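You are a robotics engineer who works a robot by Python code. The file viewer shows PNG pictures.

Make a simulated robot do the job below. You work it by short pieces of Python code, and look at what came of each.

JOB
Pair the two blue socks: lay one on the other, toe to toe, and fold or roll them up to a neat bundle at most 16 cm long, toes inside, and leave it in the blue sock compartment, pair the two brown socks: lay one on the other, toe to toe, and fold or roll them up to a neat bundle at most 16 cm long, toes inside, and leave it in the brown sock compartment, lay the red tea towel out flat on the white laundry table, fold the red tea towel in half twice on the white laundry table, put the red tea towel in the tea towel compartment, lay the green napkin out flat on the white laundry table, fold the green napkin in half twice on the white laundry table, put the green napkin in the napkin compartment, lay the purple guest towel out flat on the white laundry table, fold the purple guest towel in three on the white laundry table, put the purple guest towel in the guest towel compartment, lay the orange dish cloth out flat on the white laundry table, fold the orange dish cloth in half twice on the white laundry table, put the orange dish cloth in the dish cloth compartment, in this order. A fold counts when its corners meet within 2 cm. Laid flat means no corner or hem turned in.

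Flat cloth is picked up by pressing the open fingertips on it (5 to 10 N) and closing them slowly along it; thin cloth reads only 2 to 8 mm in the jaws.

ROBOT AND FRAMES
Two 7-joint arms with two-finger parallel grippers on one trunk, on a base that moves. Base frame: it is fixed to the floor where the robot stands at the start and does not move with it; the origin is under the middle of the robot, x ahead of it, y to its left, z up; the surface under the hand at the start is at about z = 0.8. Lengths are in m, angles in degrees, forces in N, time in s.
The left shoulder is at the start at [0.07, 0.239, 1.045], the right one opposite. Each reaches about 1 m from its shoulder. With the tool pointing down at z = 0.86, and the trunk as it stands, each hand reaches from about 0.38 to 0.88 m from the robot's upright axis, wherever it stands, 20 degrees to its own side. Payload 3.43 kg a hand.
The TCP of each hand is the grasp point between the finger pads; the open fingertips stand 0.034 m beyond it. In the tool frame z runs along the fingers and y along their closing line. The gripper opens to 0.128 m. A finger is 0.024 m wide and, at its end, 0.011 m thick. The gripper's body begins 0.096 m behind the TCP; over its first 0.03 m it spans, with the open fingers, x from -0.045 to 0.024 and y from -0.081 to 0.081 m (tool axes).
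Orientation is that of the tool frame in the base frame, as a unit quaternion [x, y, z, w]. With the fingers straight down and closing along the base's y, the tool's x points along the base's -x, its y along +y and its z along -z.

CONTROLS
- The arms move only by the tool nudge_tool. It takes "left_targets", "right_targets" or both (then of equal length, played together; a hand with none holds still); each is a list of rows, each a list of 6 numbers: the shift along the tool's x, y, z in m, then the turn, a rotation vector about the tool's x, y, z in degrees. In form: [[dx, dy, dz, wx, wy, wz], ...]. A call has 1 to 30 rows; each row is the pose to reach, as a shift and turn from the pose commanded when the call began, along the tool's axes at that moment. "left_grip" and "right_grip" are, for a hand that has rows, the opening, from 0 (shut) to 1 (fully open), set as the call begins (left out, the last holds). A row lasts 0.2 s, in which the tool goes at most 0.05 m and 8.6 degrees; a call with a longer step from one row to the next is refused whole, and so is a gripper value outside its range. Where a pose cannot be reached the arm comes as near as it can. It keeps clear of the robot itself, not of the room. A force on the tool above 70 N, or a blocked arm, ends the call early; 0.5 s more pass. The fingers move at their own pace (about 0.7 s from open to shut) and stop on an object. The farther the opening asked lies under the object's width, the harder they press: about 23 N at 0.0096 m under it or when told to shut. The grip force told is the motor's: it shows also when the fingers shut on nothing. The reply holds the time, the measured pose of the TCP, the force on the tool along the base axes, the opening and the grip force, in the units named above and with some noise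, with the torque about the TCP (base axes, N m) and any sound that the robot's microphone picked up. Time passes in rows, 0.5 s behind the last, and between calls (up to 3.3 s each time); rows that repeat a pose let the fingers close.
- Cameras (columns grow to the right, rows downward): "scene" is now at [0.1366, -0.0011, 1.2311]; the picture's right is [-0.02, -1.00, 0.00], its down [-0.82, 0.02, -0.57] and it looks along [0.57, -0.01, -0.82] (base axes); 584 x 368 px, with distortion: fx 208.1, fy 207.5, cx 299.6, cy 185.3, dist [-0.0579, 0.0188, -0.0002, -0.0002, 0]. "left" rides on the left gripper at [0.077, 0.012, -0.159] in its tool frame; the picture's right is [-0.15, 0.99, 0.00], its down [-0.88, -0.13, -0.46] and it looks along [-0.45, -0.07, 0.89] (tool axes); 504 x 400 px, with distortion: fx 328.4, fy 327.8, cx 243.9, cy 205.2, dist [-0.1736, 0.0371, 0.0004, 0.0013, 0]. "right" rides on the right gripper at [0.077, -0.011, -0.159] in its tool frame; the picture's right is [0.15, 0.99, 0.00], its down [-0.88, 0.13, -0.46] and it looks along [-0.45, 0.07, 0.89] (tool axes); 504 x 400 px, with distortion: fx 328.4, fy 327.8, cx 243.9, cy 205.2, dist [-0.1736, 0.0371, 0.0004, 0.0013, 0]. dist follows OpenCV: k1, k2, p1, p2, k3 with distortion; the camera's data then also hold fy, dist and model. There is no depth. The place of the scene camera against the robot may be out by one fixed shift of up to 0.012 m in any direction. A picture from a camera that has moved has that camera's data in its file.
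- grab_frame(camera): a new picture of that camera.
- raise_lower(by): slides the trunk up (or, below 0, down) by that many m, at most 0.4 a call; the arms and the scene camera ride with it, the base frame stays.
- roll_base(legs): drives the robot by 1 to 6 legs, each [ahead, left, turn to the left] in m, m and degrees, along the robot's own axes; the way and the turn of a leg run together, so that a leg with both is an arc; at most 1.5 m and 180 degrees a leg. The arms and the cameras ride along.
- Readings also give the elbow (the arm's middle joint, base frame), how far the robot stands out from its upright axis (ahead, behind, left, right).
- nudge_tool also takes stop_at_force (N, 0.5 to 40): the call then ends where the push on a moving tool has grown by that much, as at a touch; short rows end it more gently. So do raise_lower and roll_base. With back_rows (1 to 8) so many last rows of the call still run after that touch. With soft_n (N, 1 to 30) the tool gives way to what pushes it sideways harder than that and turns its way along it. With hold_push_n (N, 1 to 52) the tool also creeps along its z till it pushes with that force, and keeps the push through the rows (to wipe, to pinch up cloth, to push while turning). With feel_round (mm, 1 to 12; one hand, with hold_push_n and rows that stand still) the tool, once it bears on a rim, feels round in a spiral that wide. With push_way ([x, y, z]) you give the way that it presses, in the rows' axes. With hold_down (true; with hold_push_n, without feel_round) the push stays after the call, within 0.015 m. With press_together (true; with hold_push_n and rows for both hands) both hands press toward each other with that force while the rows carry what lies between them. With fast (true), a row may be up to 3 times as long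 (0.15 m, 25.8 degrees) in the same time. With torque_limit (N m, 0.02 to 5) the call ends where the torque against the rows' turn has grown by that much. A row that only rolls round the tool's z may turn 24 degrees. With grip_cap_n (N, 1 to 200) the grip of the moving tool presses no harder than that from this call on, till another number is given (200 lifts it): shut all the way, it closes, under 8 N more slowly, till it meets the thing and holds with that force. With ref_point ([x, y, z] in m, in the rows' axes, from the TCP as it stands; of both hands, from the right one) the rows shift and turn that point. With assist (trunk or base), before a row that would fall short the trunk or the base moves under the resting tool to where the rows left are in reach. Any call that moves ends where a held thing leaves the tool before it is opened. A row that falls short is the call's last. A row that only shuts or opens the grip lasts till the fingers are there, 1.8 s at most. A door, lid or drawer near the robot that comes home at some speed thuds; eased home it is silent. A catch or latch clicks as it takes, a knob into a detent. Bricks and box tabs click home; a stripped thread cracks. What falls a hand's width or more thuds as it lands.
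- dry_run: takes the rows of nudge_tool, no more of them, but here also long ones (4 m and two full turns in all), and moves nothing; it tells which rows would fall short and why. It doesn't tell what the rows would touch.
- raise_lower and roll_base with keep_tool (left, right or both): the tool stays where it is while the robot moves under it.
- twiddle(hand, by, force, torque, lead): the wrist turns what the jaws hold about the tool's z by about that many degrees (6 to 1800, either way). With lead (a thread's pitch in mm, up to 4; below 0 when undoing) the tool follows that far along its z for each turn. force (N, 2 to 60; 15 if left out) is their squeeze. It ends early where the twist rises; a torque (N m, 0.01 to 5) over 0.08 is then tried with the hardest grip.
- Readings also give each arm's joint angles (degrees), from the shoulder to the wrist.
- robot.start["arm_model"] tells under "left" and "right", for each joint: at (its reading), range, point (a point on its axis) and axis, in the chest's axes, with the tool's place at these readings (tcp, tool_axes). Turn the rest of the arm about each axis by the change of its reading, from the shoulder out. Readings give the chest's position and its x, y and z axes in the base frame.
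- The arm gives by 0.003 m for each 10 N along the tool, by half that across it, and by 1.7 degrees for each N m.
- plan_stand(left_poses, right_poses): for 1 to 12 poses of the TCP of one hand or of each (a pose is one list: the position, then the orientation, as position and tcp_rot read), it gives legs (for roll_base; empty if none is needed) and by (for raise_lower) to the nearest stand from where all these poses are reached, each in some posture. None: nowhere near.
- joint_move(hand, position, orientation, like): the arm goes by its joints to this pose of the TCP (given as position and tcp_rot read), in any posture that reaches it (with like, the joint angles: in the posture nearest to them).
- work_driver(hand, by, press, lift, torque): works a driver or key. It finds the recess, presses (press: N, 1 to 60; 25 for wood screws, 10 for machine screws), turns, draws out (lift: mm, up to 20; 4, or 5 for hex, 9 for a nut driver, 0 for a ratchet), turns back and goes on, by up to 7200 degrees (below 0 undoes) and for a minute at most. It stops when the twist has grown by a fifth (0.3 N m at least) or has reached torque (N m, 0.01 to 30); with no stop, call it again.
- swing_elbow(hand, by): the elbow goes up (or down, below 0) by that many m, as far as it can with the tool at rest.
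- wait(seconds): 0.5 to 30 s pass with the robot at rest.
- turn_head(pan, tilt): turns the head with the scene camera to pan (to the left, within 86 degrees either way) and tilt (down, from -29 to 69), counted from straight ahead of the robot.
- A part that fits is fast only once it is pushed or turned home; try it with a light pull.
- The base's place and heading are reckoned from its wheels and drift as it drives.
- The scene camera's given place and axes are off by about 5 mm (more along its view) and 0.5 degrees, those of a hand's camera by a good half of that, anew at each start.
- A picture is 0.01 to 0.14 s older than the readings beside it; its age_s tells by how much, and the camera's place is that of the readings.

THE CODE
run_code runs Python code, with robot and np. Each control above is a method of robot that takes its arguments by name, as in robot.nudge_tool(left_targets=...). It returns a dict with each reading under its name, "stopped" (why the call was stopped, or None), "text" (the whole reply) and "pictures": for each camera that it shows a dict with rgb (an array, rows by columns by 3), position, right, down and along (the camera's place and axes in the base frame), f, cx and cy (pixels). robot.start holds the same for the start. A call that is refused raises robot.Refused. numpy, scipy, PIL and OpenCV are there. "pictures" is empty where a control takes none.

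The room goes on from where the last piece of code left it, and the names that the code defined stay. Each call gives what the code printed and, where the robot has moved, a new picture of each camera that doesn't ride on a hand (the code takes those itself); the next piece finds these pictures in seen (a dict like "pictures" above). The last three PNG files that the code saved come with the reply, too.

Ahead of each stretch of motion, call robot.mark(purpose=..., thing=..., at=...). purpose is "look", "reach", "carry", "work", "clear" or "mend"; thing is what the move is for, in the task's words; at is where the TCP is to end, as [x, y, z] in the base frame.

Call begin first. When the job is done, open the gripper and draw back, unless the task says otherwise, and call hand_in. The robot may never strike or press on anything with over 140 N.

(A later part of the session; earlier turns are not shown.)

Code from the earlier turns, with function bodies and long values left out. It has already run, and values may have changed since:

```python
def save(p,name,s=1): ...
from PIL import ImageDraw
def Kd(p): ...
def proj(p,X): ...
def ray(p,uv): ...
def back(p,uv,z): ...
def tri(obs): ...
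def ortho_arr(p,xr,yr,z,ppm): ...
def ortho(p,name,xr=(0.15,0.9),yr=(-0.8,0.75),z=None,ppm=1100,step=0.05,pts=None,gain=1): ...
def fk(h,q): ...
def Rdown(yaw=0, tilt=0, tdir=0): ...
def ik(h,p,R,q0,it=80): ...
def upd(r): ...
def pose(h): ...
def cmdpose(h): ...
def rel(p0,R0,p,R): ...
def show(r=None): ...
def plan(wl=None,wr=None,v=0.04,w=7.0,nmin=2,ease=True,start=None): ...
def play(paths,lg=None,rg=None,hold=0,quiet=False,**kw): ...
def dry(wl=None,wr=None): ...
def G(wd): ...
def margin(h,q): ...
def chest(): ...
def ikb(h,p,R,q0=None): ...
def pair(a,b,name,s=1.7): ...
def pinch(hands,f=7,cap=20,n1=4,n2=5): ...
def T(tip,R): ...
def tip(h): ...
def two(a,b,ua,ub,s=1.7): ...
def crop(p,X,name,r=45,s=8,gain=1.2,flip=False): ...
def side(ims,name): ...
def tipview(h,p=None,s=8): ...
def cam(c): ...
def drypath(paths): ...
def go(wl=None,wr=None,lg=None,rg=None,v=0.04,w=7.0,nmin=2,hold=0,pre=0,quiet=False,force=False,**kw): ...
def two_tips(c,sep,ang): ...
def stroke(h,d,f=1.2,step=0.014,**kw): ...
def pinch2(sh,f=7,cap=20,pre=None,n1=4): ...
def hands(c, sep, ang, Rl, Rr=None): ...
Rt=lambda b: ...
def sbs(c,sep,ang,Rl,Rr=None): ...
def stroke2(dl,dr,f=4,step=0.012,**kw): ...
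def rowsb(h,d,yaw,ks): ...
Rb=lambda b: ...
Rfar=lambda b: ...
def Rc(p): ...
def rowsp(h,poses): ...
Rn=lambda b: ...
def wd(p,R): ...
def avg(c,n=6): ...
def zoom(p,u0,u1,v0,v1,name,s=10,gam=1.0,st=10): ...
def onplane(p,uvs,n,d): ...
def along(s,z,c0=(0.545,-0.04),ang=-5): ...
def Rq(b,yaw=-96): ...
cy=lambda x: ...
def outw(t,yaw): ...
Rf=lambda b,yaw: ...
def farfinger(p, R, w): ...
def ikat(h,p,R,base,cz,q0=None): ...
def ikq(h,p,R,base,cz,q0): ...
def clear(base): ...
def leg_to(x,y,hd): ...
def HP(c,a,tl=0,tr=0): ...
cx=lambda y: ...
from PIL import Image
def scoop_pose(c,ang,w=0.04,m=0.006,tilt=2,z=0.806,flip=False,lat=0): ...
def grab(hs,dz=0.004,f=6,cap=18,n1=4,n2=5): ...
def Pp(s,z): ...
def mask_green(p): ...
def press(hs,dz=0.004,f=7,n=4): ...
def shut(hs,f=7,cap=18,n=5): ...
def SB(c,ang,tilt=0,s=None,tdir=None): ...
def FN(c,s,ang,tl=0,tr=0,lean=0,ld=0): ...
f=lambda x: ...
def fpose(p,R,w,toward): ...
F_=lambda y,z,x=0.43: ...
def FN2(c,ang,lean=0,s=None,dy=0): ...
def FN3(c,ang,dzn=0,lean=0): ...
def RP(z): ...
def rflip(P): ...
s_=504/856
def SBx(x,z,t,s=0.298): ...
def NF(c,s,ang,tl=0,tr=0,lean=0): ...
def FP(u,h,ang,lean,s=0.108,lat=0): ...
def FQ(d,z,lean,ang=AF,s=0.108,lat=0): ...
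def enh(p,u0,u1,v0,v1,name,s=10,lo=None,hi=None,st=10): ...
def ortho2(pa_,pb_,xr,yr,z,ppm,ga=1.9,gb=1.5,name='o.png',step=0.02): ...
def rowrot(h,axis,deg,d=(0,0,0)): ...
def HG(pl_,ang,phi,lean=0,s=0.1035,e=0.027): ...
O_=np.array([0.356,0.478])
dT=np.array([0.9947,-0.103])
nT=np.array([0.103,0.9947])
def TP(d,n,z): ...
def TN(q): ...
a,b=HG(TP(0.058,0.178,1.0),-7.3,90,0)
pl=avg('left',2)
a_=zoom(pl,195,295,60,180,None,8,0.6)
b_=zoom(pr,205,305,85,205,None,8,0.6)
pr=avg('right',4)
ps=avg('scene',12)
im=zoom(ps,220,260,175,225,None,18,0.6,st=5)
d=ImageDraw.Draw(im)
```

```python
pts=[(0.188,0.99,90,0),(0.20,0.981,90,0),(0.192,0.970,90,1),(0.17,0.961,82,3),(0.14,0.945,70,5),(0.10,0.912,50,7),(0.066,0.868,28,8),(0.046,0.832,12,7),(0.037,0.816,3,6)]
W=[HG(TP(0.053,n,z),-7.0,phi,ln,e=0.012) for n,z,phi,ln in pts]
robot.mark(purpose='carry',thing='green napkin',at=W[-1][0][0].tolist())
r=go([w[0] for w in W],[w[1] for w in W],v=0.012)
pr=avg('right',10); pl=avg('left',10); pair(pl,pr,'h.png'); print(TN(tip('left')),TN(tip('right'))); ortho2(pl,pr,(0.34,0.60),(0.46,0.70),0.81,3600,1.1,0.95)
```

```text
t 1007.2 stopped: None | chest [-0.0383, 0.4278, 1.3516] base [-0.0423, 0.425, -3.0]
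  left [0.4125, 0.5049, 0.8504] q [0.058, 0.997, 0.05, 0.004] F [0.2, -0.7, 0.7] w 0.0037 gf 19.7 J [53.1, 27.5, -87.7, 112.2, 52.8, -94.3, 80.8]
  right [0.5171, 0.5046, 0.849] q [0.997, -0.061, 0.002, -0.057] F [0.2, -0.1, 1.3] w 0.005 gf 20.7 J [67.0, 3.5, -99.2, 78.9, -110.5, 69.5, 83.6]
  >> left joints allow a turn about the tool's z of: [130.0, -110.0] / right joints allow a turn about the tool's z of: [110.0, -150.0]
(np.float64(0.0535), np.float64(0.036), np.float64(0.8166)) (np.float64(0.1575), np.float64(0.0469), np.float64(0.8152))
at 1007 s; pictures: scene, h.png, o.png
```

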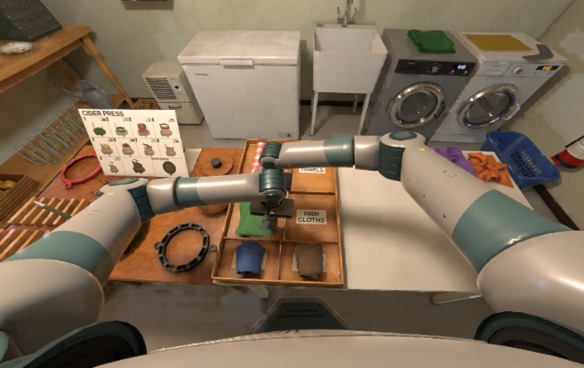

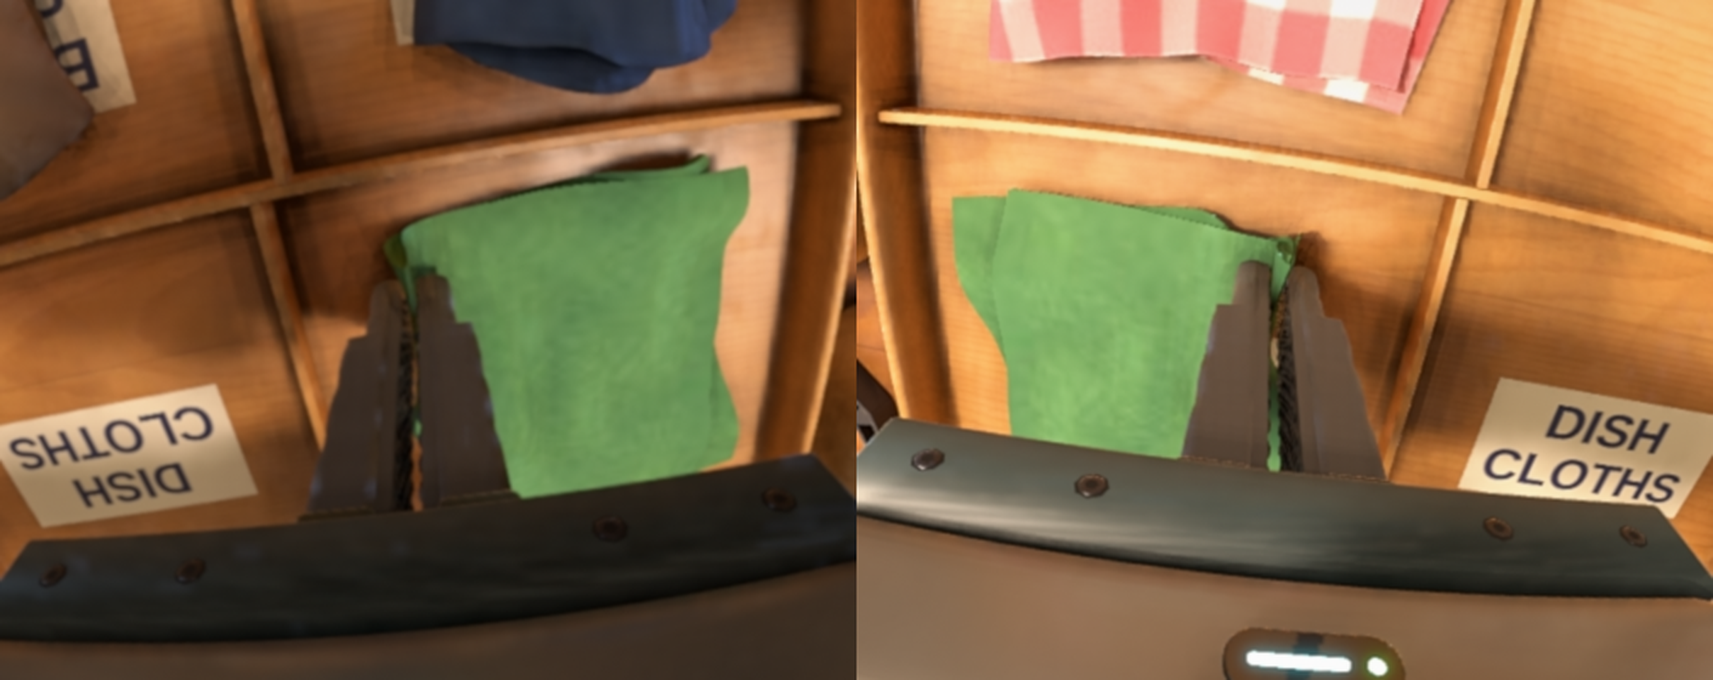

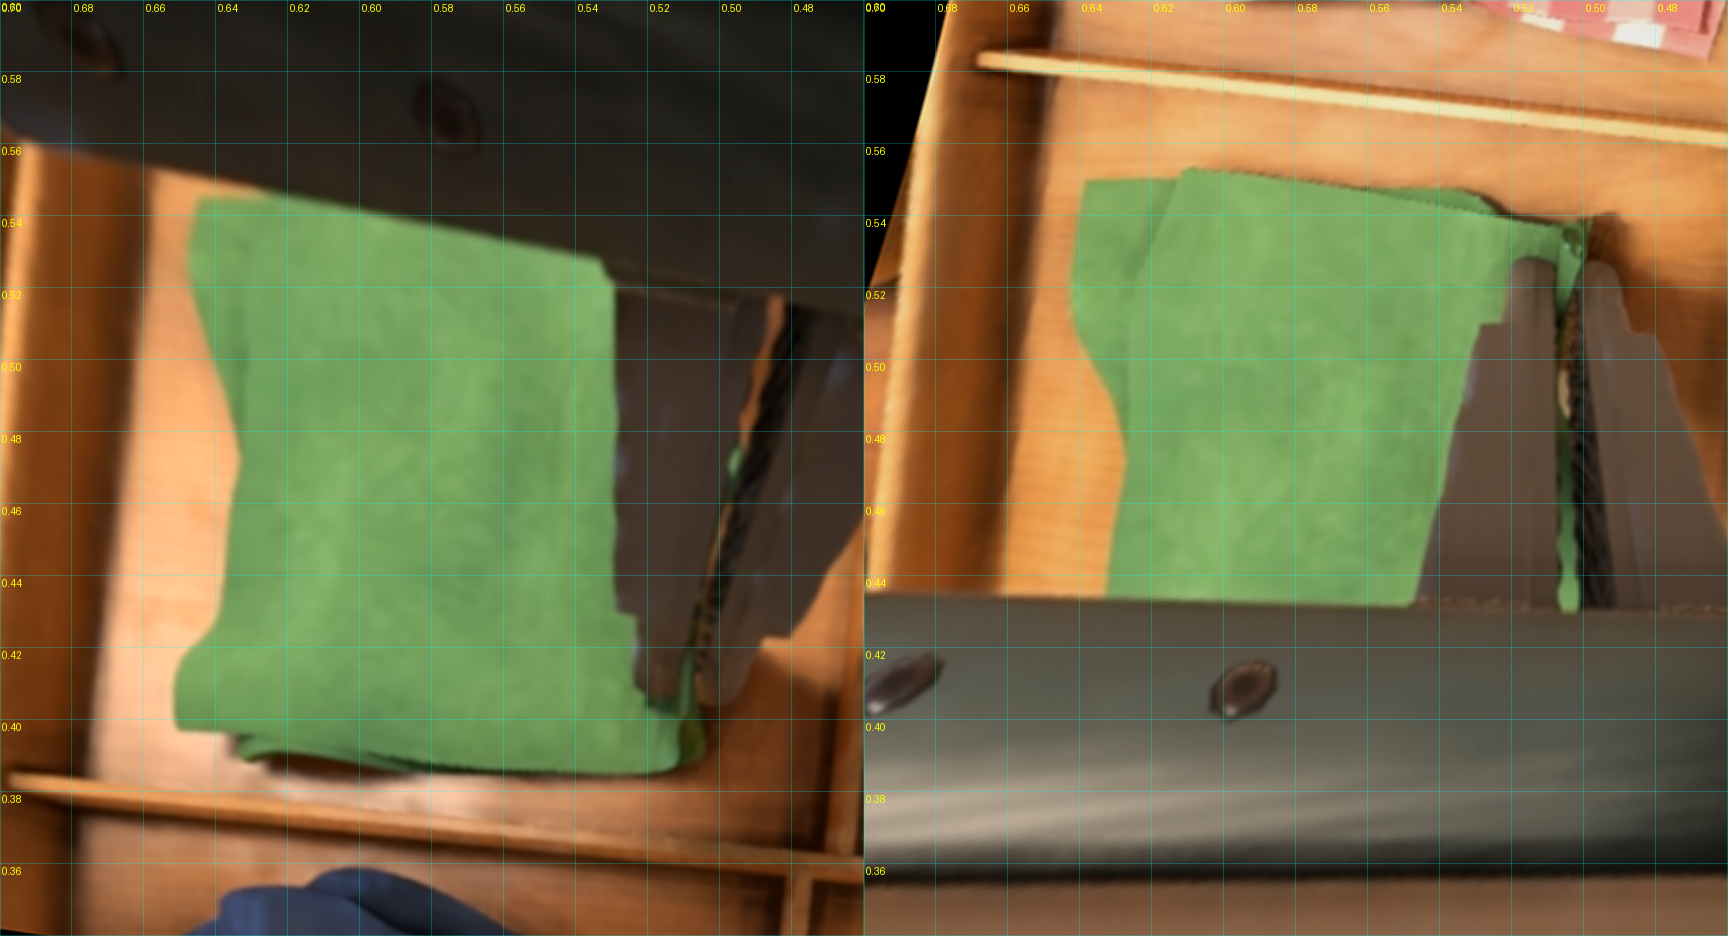

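```python
pr=avg('right',24); pl=avg('left',24)
zoom(pl,320,460,75,165,'z.png',10,0.8); enh(pr,45,185,95,225,'z2.png',9)
ps=avg('scene',16); zoom(ps,225,290,190,245,'z3.png',16,0.7,st=5)
```

```text
at 1007 s; pictures: z.png, z2.png, z3.png
```

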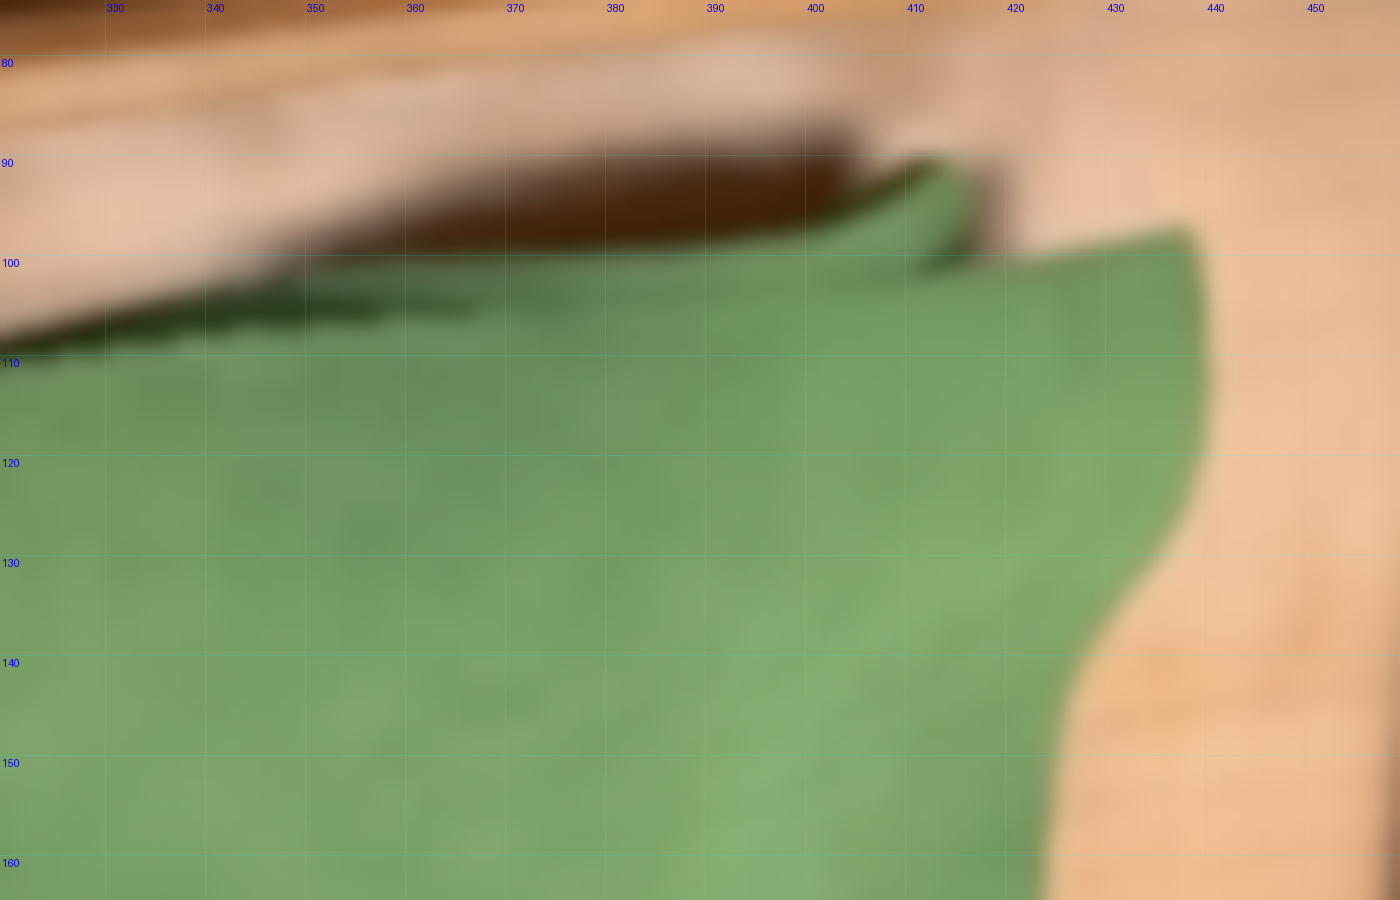

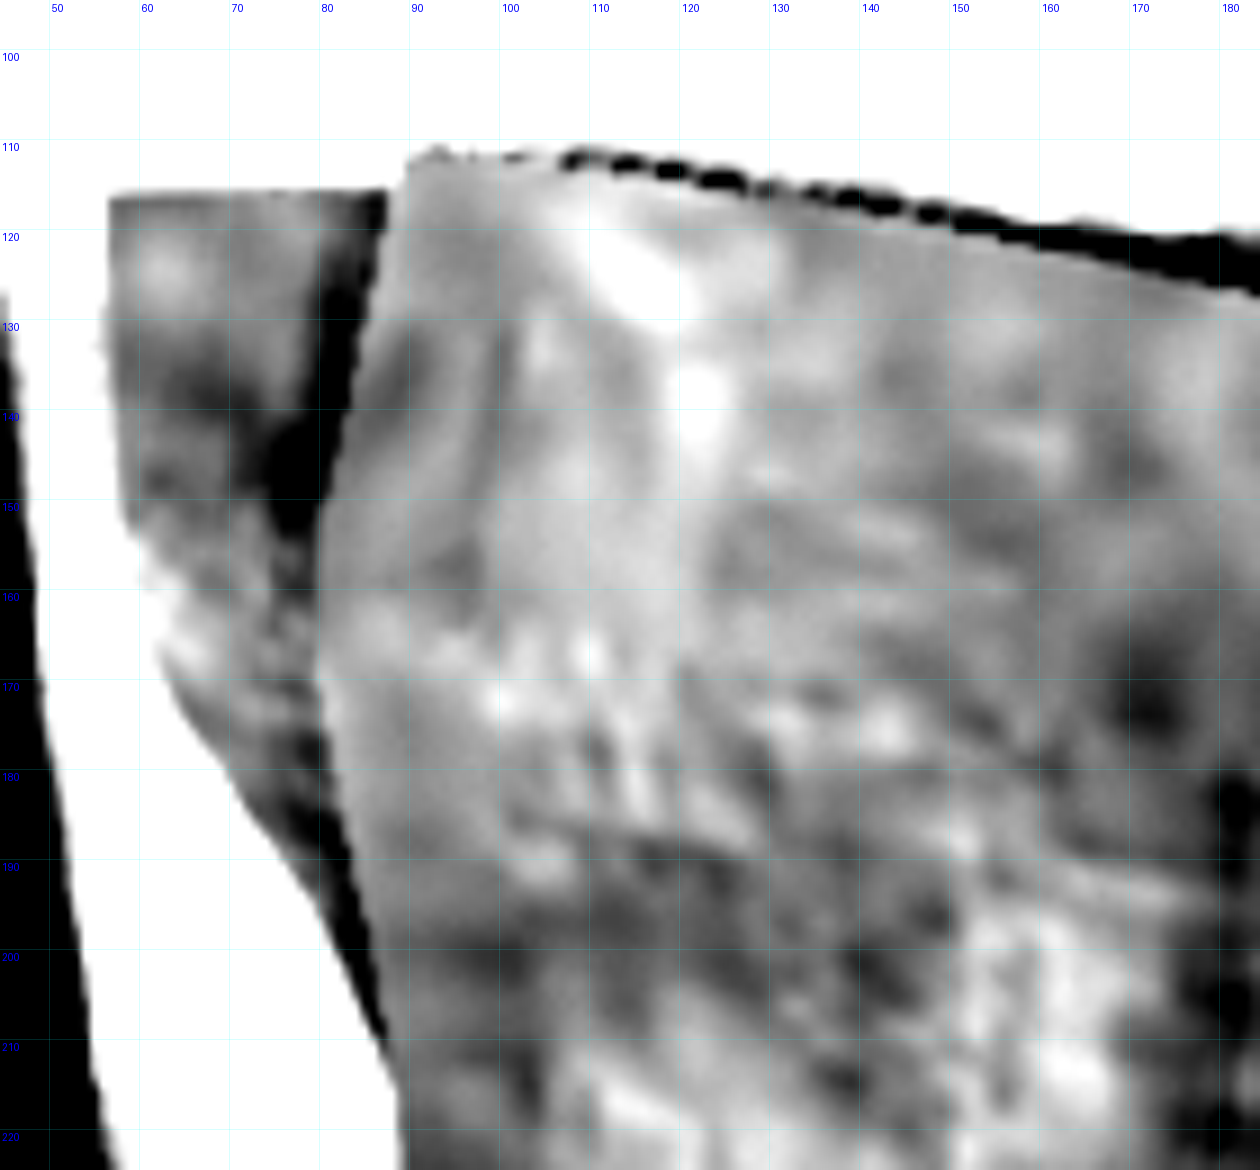

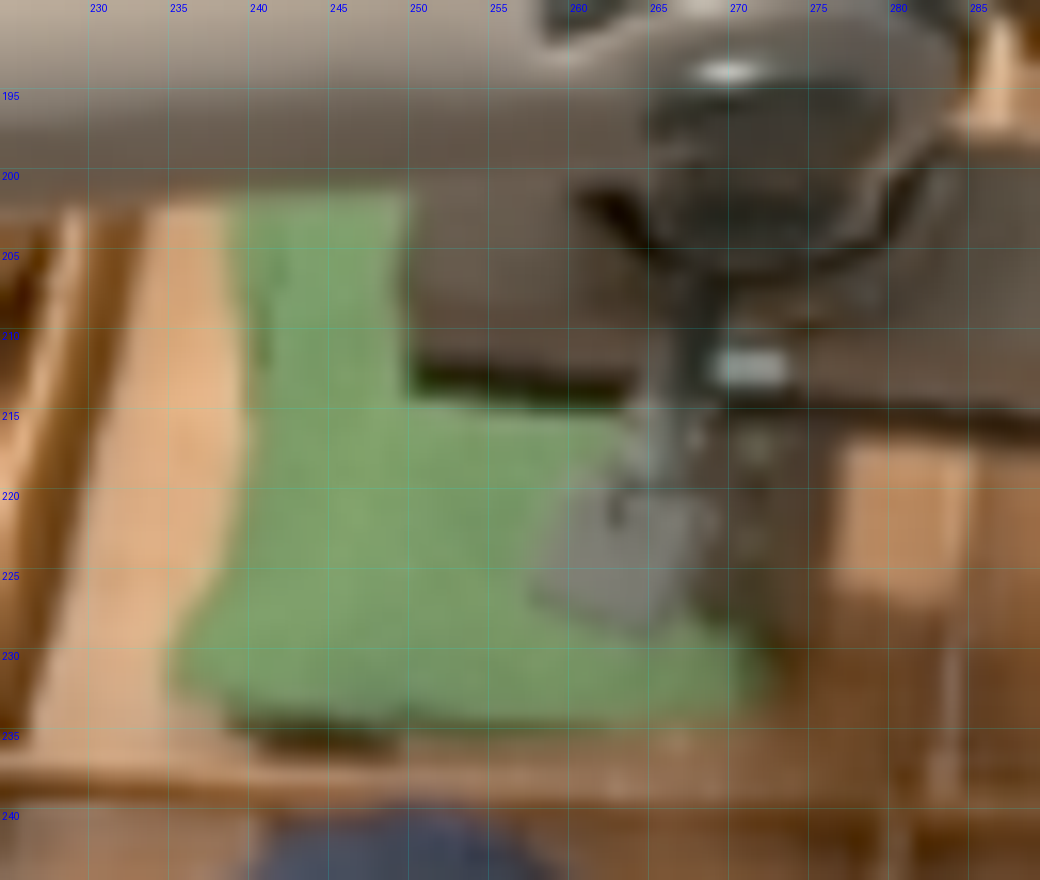

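```python
W=[HG(TP(0.053,n,z),-7.0,0,ln,e=0.012,s=s) for n,z,ln,s in [(0.039,0.818,5,0.1035),(0.037,0.84,5,0.105),(0.034,0.865,3,0.108),(0.06,0.885,0,0.112),(0.10,0.89,0,0.114)]]
robot.mark(purpose='clear',thing='green napkin',at=W[-1][0][0].tolist())
r=go([w[0] for w in W],[w[1] for w in W],lg=G(0.02),rg=G(0.024),v=0.014,pre=1,grip_cap_n=200)
pr=avg('right',10); pl=avg('left',10); pair(pl,pr,'h.png'); ortho2(pl,pr,(0.34,0.60),(0.45,0.70),0.81,3500,1.1,0.95)
```

```text
t 1010.3 stopped: None | chest [-0.0378, 0.4301, 1.3513] base [-0.0423, 0.425, -3.0]
  left [0.4185, 0.5709, 0.9256] q [0.062, 0.998, -0.001, 0.0] F [0.3, 0.0, 0.5] w 0.0198 gf 0.0 J [57.1, 40.5, -82.1, 122.9, 61.3, -91.5, 76.1]
  right [0.5333, 0.5715, 0.9227] q [0.998, -0.061, 0.001, 0.002] F [0.9, -0.4, -0.2] w 0.0242 gf 0.0 J [73.2, -8.3, -96.9, 68.6, -104.4, 80.1, 83.2]
  >> left joints allow a turn about the tool's z of: [140.0, -110.0] / right joints allow a turn about the tool's z of: [90.0, -150.0]
at 1010 s; pictures: scene, h.png, o.png
```

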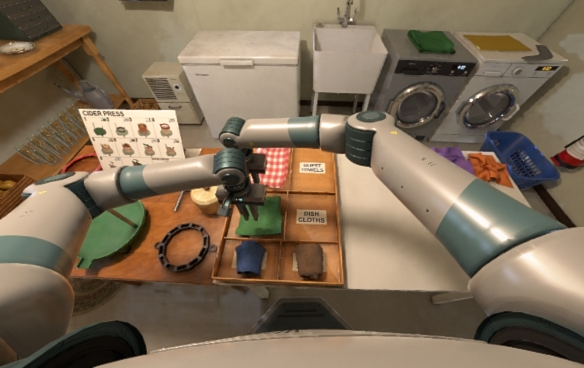

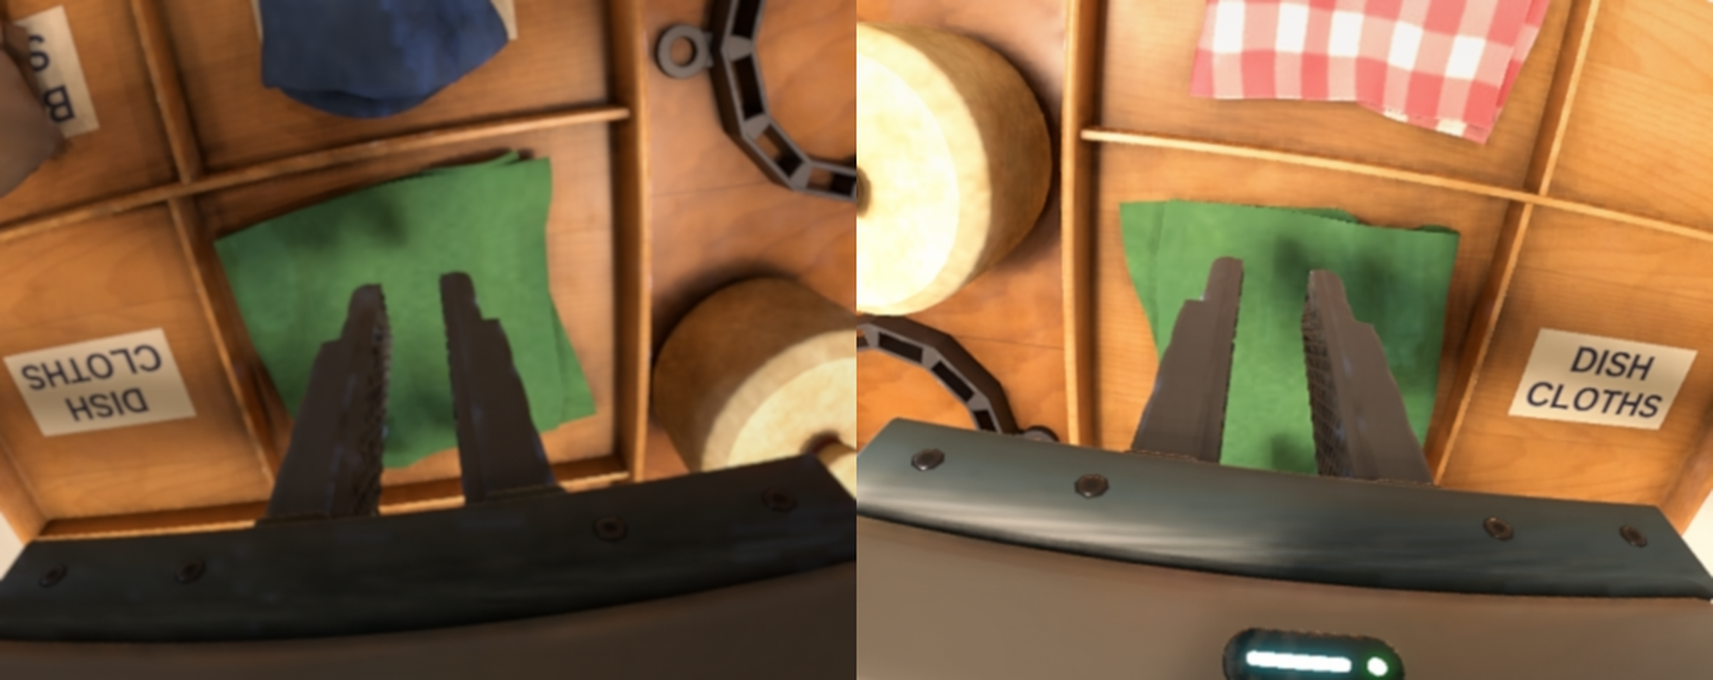

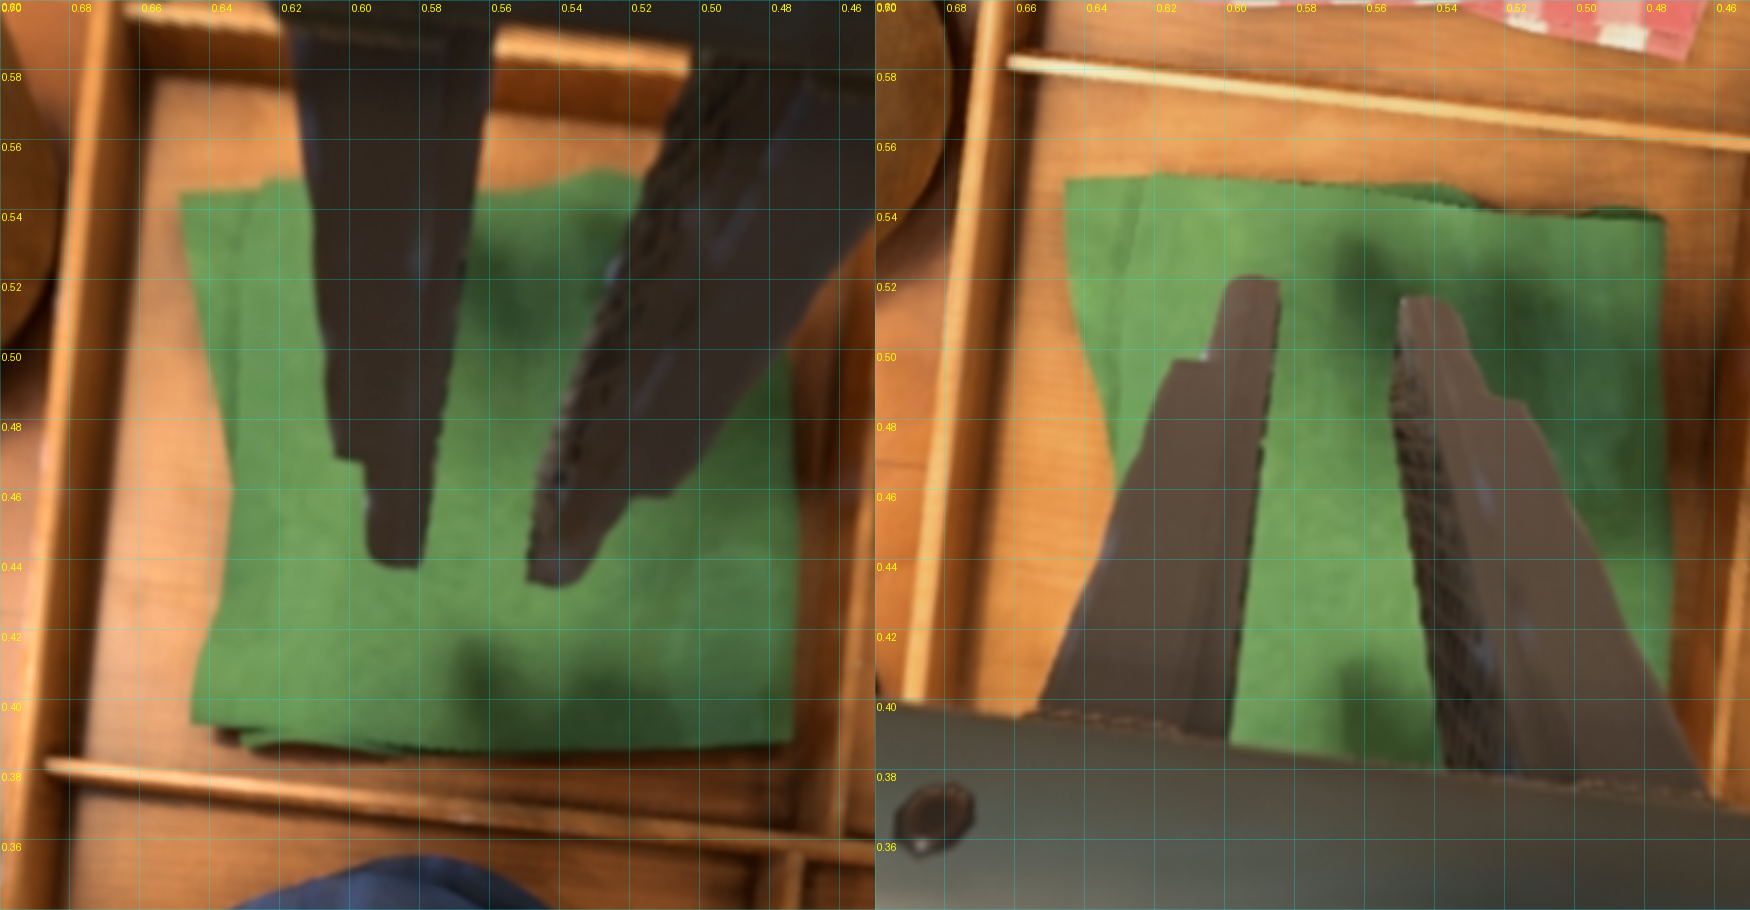

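```python
RH=Rdown(-186)
robot.mark(purpose='mend',thing='green napkin',at=[0.525,0.60,0.87])
r=go([T(TP(0.03,0.10,0.895),Rdown(-7))],[T((0.522,0.598,0.845),RH)],rg=G(0.05),v=0.02,quiet=True)
pr=avg('right',30); save(pr,'r.png',2); enh(pr,130,290,85,215,'z2.png',8,st=10)
```

```text
at 1012 s; pictures: scene, r.png, z2.png
```

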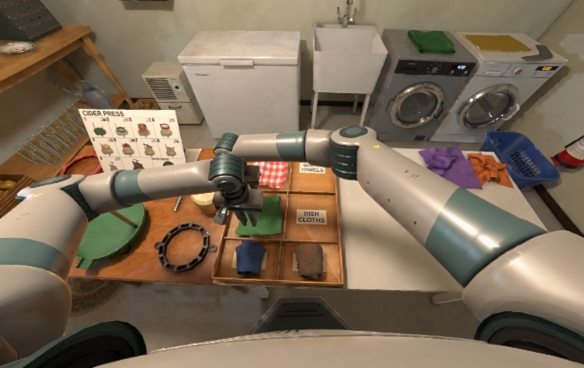

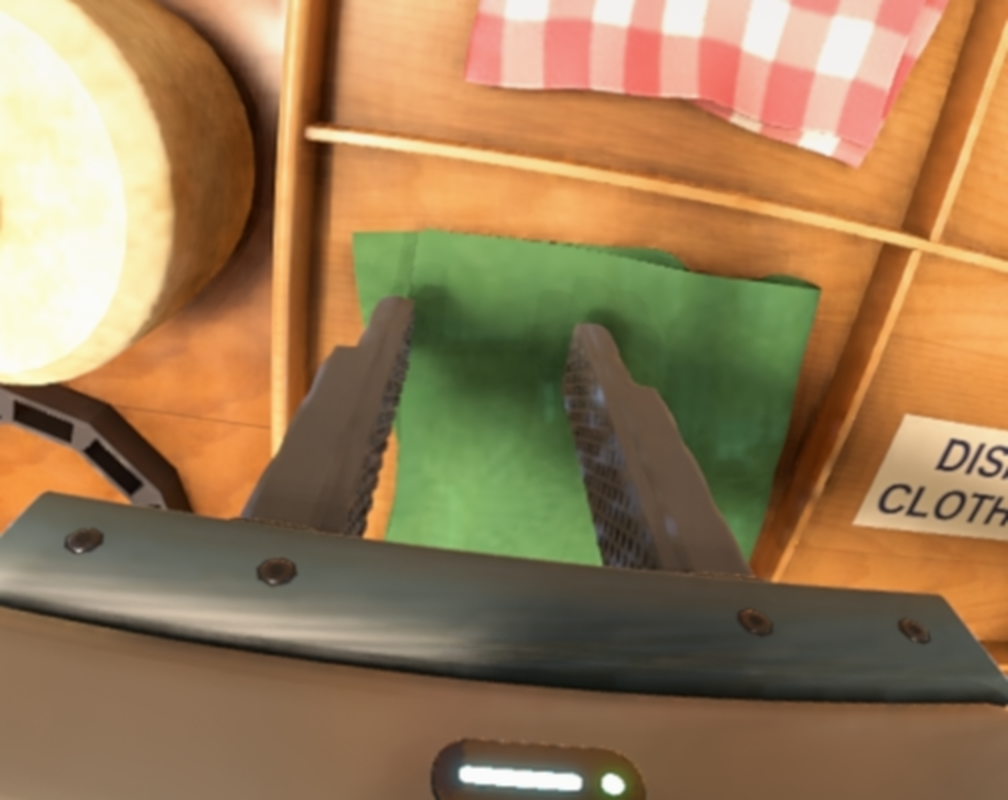

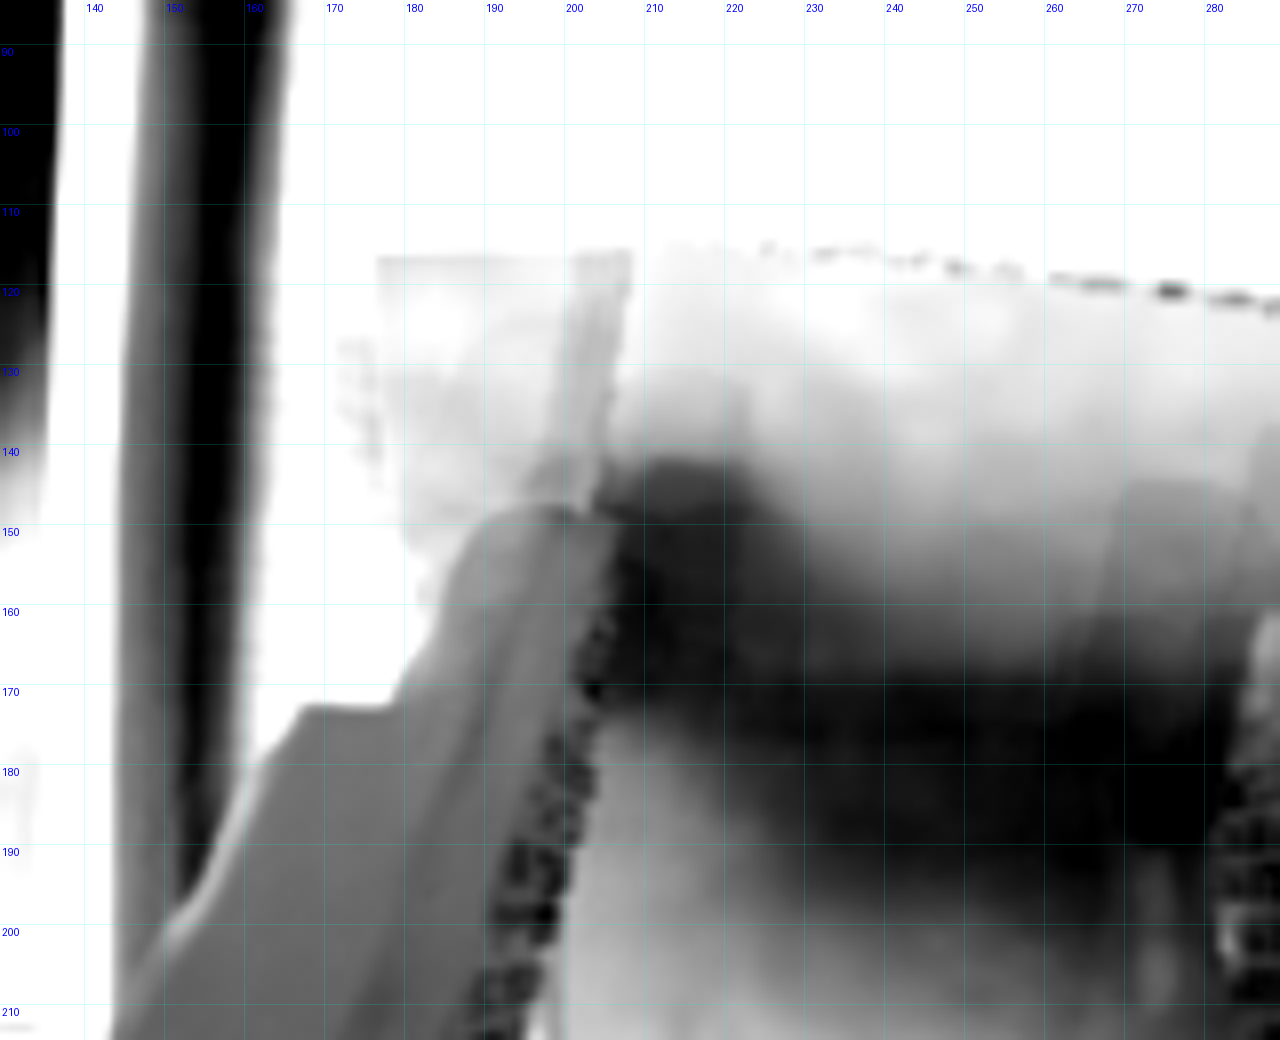

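```python
print('top hem',back(pr,[(208.5,116),(206,132),(204,146)],0.811).round(4).tolist())
print('ply2',back(pr,[(201,116),(199,132),(196,144)],0.810).round(4).tolist())
print('low',back(pr,[(176.5,116.5),(177.5,132),(180,150)],0.809).round(4).tolist())
print('wall foot',back(pr,[(165,90),(163,130),(160,170)],0.808).round(4).tolist(),'wall top',back(pr,[(148,90),(145,130),(143,170)],0.845).round(4).tolist())
print('crease far',back(pr,[(410.5,145),(395,220)],0.815).round(4).tolist())
```

```text
top hem [[0.5498, 0.6229, 0.811], [0.5382, 0.6246, 0.811], [0.5278, 0.6261, 0.811]]
ply2 [[0.5494, 0.6282, 0.81], [0.5378, 0.6297, 0.81], [0.5288, 0.632, 0.81]]
low [[0.5484, 0.6457, 0.809], [0.5371, 0.6454, 0.809], [0.5235, 0.644, 0.809]]
wall foot [[0.5667, 0.6534, 0.808], [0.538, 0.6562, 0.808], [0.5068, 0.6603, 0.808]] wall top [[0.572, 0.6551, 0.845], [0.5479, 0.6585, 0.845], [0.5215, 0.6619, 0.845]]
crease far [[0.538, 0.4749, 0.815], [0.4741, 0.4711, 0.815]]
at 1012 s; pictures: none, as the robot has not moved
```

```python
RJ=Rdown(-186,2.3,-96)
robot.mark(purpose='mend',thing='green napkin',at=[0.534,0.628,0.846])
r=go(wr=[T((0.532,0.621,0.832),RJ)],rg=G(0.0165),v=0.014,quiet=True)
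r=go(wr=[T((0.534,0.6275,0.815),RJ)],v=0.006,stop_at_force=3)
pr=avg('right',12); zoom(pr,170,320,105,230,'z.png',8,0.8)
```

```text
t 1015.0 stopped: None | chest [-0.0379, 0.4303, 1.3513] base [-0.0423, 0.425, -3.0]
  left [0.3975, 0.5751, 0.9274] q [0.062, 0.998, 0.003, 0.002] F [-0.3, -0.3, 0.5] w 0.0198 gf 0.1 J [56.4, 41.2, -82.5, 126.7, 60.6, -93.0, 78.9]
  right [0.5365, 0.6298, 0.8496] q [0.998, -0.052, 0.001, 0.021] F [0.3, 0.4, -0.1] w 0.0169 gf 0.0 J [66.1, -22.1, -100.3, 42.8, -106.0, 75.5, 72.4]
  >> right joints allow a turn about the tool's z of: [100.0, -240.0]
at 1015 s; pictures: scene, z.png
```

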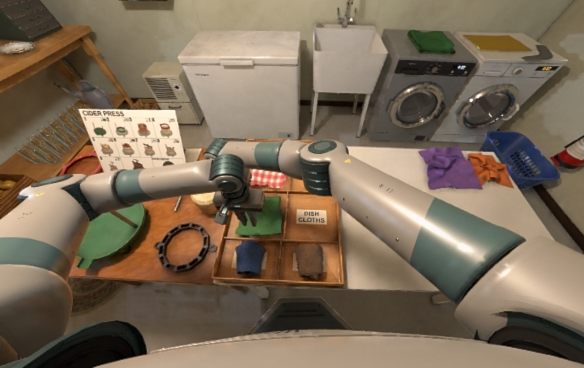

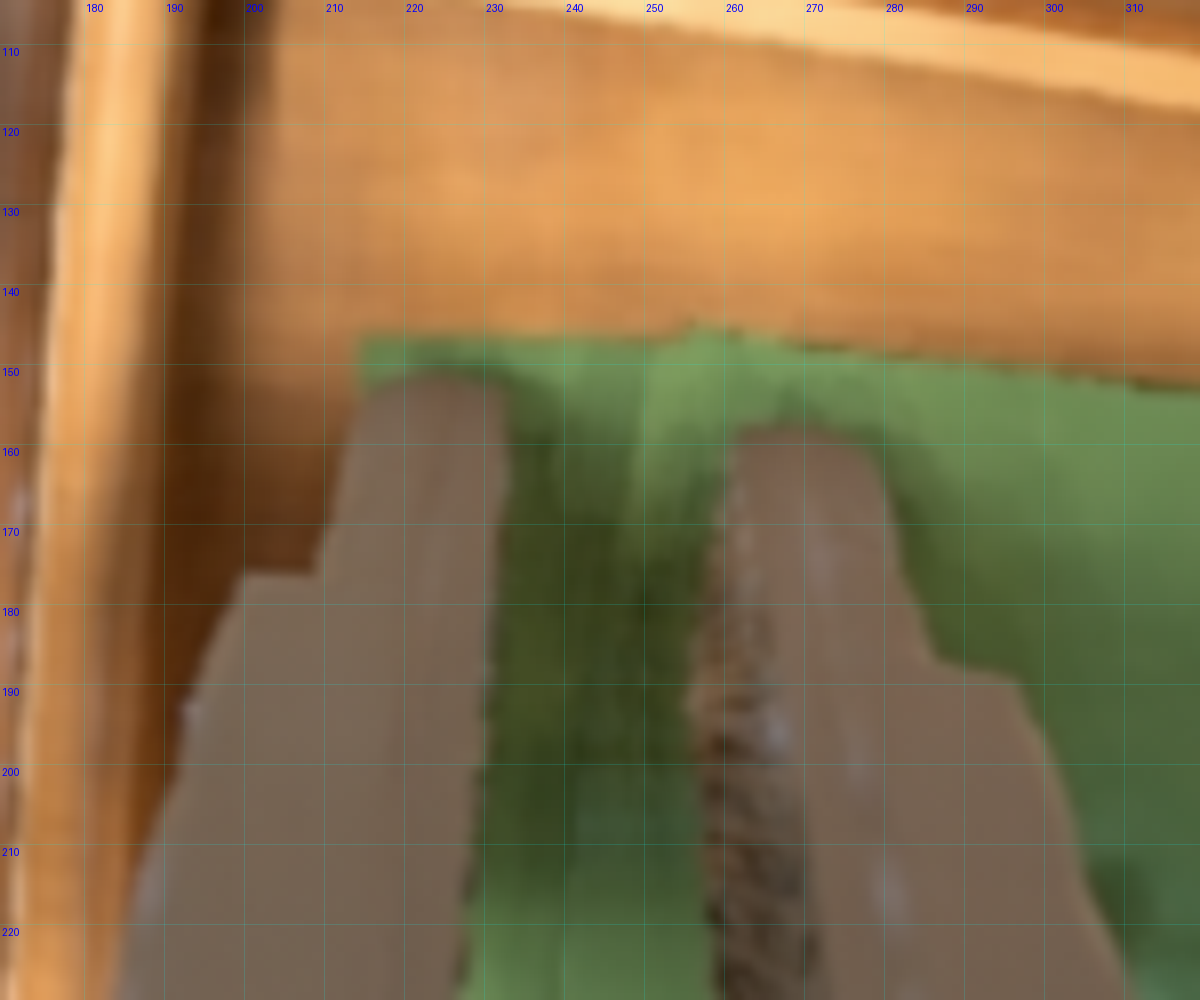

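```python
r=press(['right'],dz=0.003,f=5,n=4)
pr0=avg('right',8)
r=upd(robot.nudge_tool(hold_push_n=5,right_grip=G(0.006),grip_cap_n=7,right_targets=rowsb('right',np.r_[nT,0]*0.0045,0,[0.5,1,1,1]))); show(r)
pr=avg('right',16)
a_=zoom(pr0,190,300,125,205,None,8,0.8); b_=zoom(pr,190,300,125,205,None,8,0.8)
im=Image.new('RGB',(a_.width*2,a_.height)); im.paste(a_,(0,0)); im.paste(b_,(a_.width,0)); im.save('z.png'); save(pr,'r.png',2)
```

```text
right [0.5362 0.6292 0.8424] F [-0.7  0.   6.7] mean [-0.23 -0.04  2.17] tq [-0.08  0.04  0.01] centre of pressure -0.0024 -0.0119 zaxis [-0.0002 -0.0421 -0.9991]
t 1017.9 stopped: None | chest [-0.0387, 0.4295, 1.3545] base [-0.0423, 0.4251, -3.0]
  left [0.3972, 0.5751, 0.9275] q [0.062, 0.998, 0.003, 0.002] F [-0.6, 0.2, -0.4] w 0.0198 gf 0.1 J [56.3, 41.2, -82.6, 126.5, 60.5, -92.9, 78.7]
  right [0.5373, 0.6313, 0.8407] q [0.998, -0.053, 0.001, 0.021] F [0.2, 0.5, 6.4] w 0.006 gf 0.4 J [63.7, -23.2, -96.6, 39.4, -110.2, 76.4, 70.1]
  >> right hand out of reach, approached as far as the arm can: row 2 (row 2: the arm would meet the robot's body; short by 0.002 m and 0.0 degrees) / right joints allow a turn about the tool's z of: [0.0, -240.0]
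at 1018 s; pictures: scene, z.png, r.png
```

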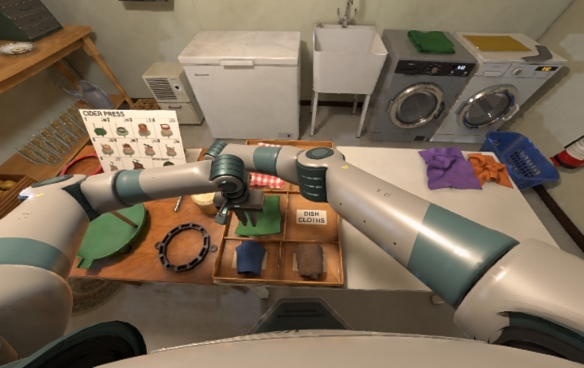

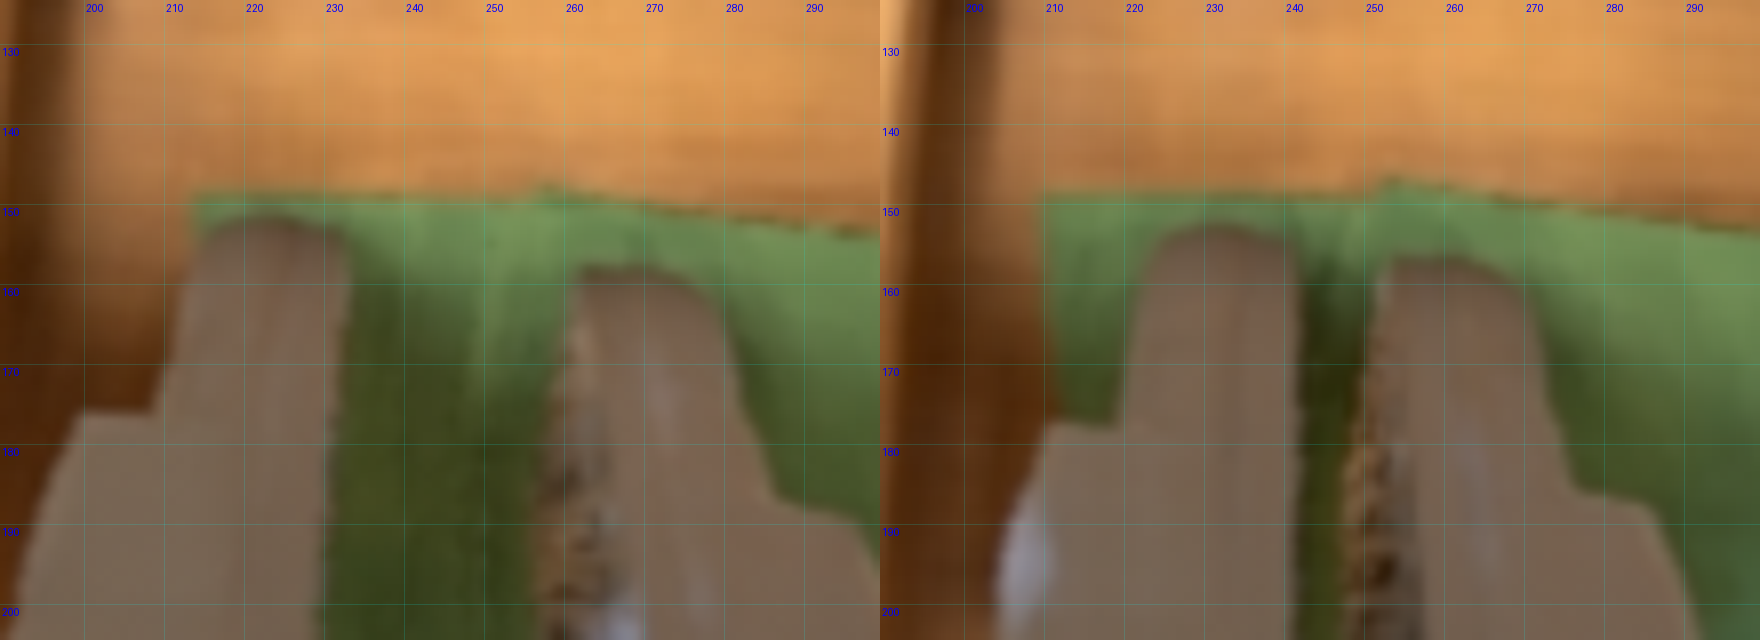

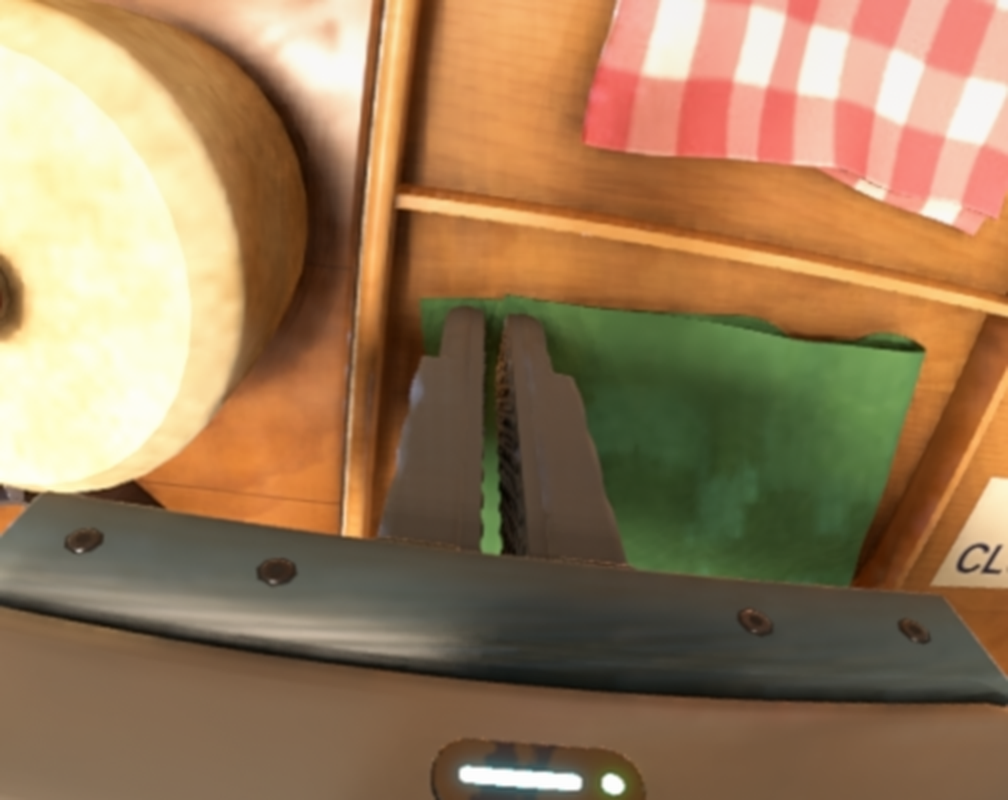

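```python
print(clear((-0.042,0.425,5)))
t0=tip('right')
r=go(wr=[T(t0+[0,-0.001,0.012],RJ),T((0.53,0.60,0.85),RH),T((0.523,0.51,0.845),RH)],rg=0,v=0.025,quiet=True)
r=upd(robot.roll_base(legs=[[0,0,8]],keep_tool='both')); show(r)
pr=avg('right',10); save(pr,'r.png',2); print(tip('right'))
```

```text
0.049222802660874844
t 1021.8 stopped: None | chest [-0.0376, 0.4285, 1.3545] base [-0.0457, 0.4279, 5.3]
  left [0.3974, 0.5755, 0.9275] q [0.061, 0.998, 0.002, -0.001] F [0.0, 0.3, -0.2] w 0.0198 gf 0.0 J [58.2, 32.2, -83.5, 120.7, 61.2, -94.4, 73.9]
  right [0.5239, 0.5111, 0.879] q [0.999, -0.053, 0.001, -0.001] F [0.9, 0.4, 0.1] w 0.0002 gf 3.7 J [66.9, 10.3, -93.4, 84.9, -112.7, 80.7, 88.4]
[0.524  0.5112 0.845 ]
at 1022 s; pictures: scene, r.png
```

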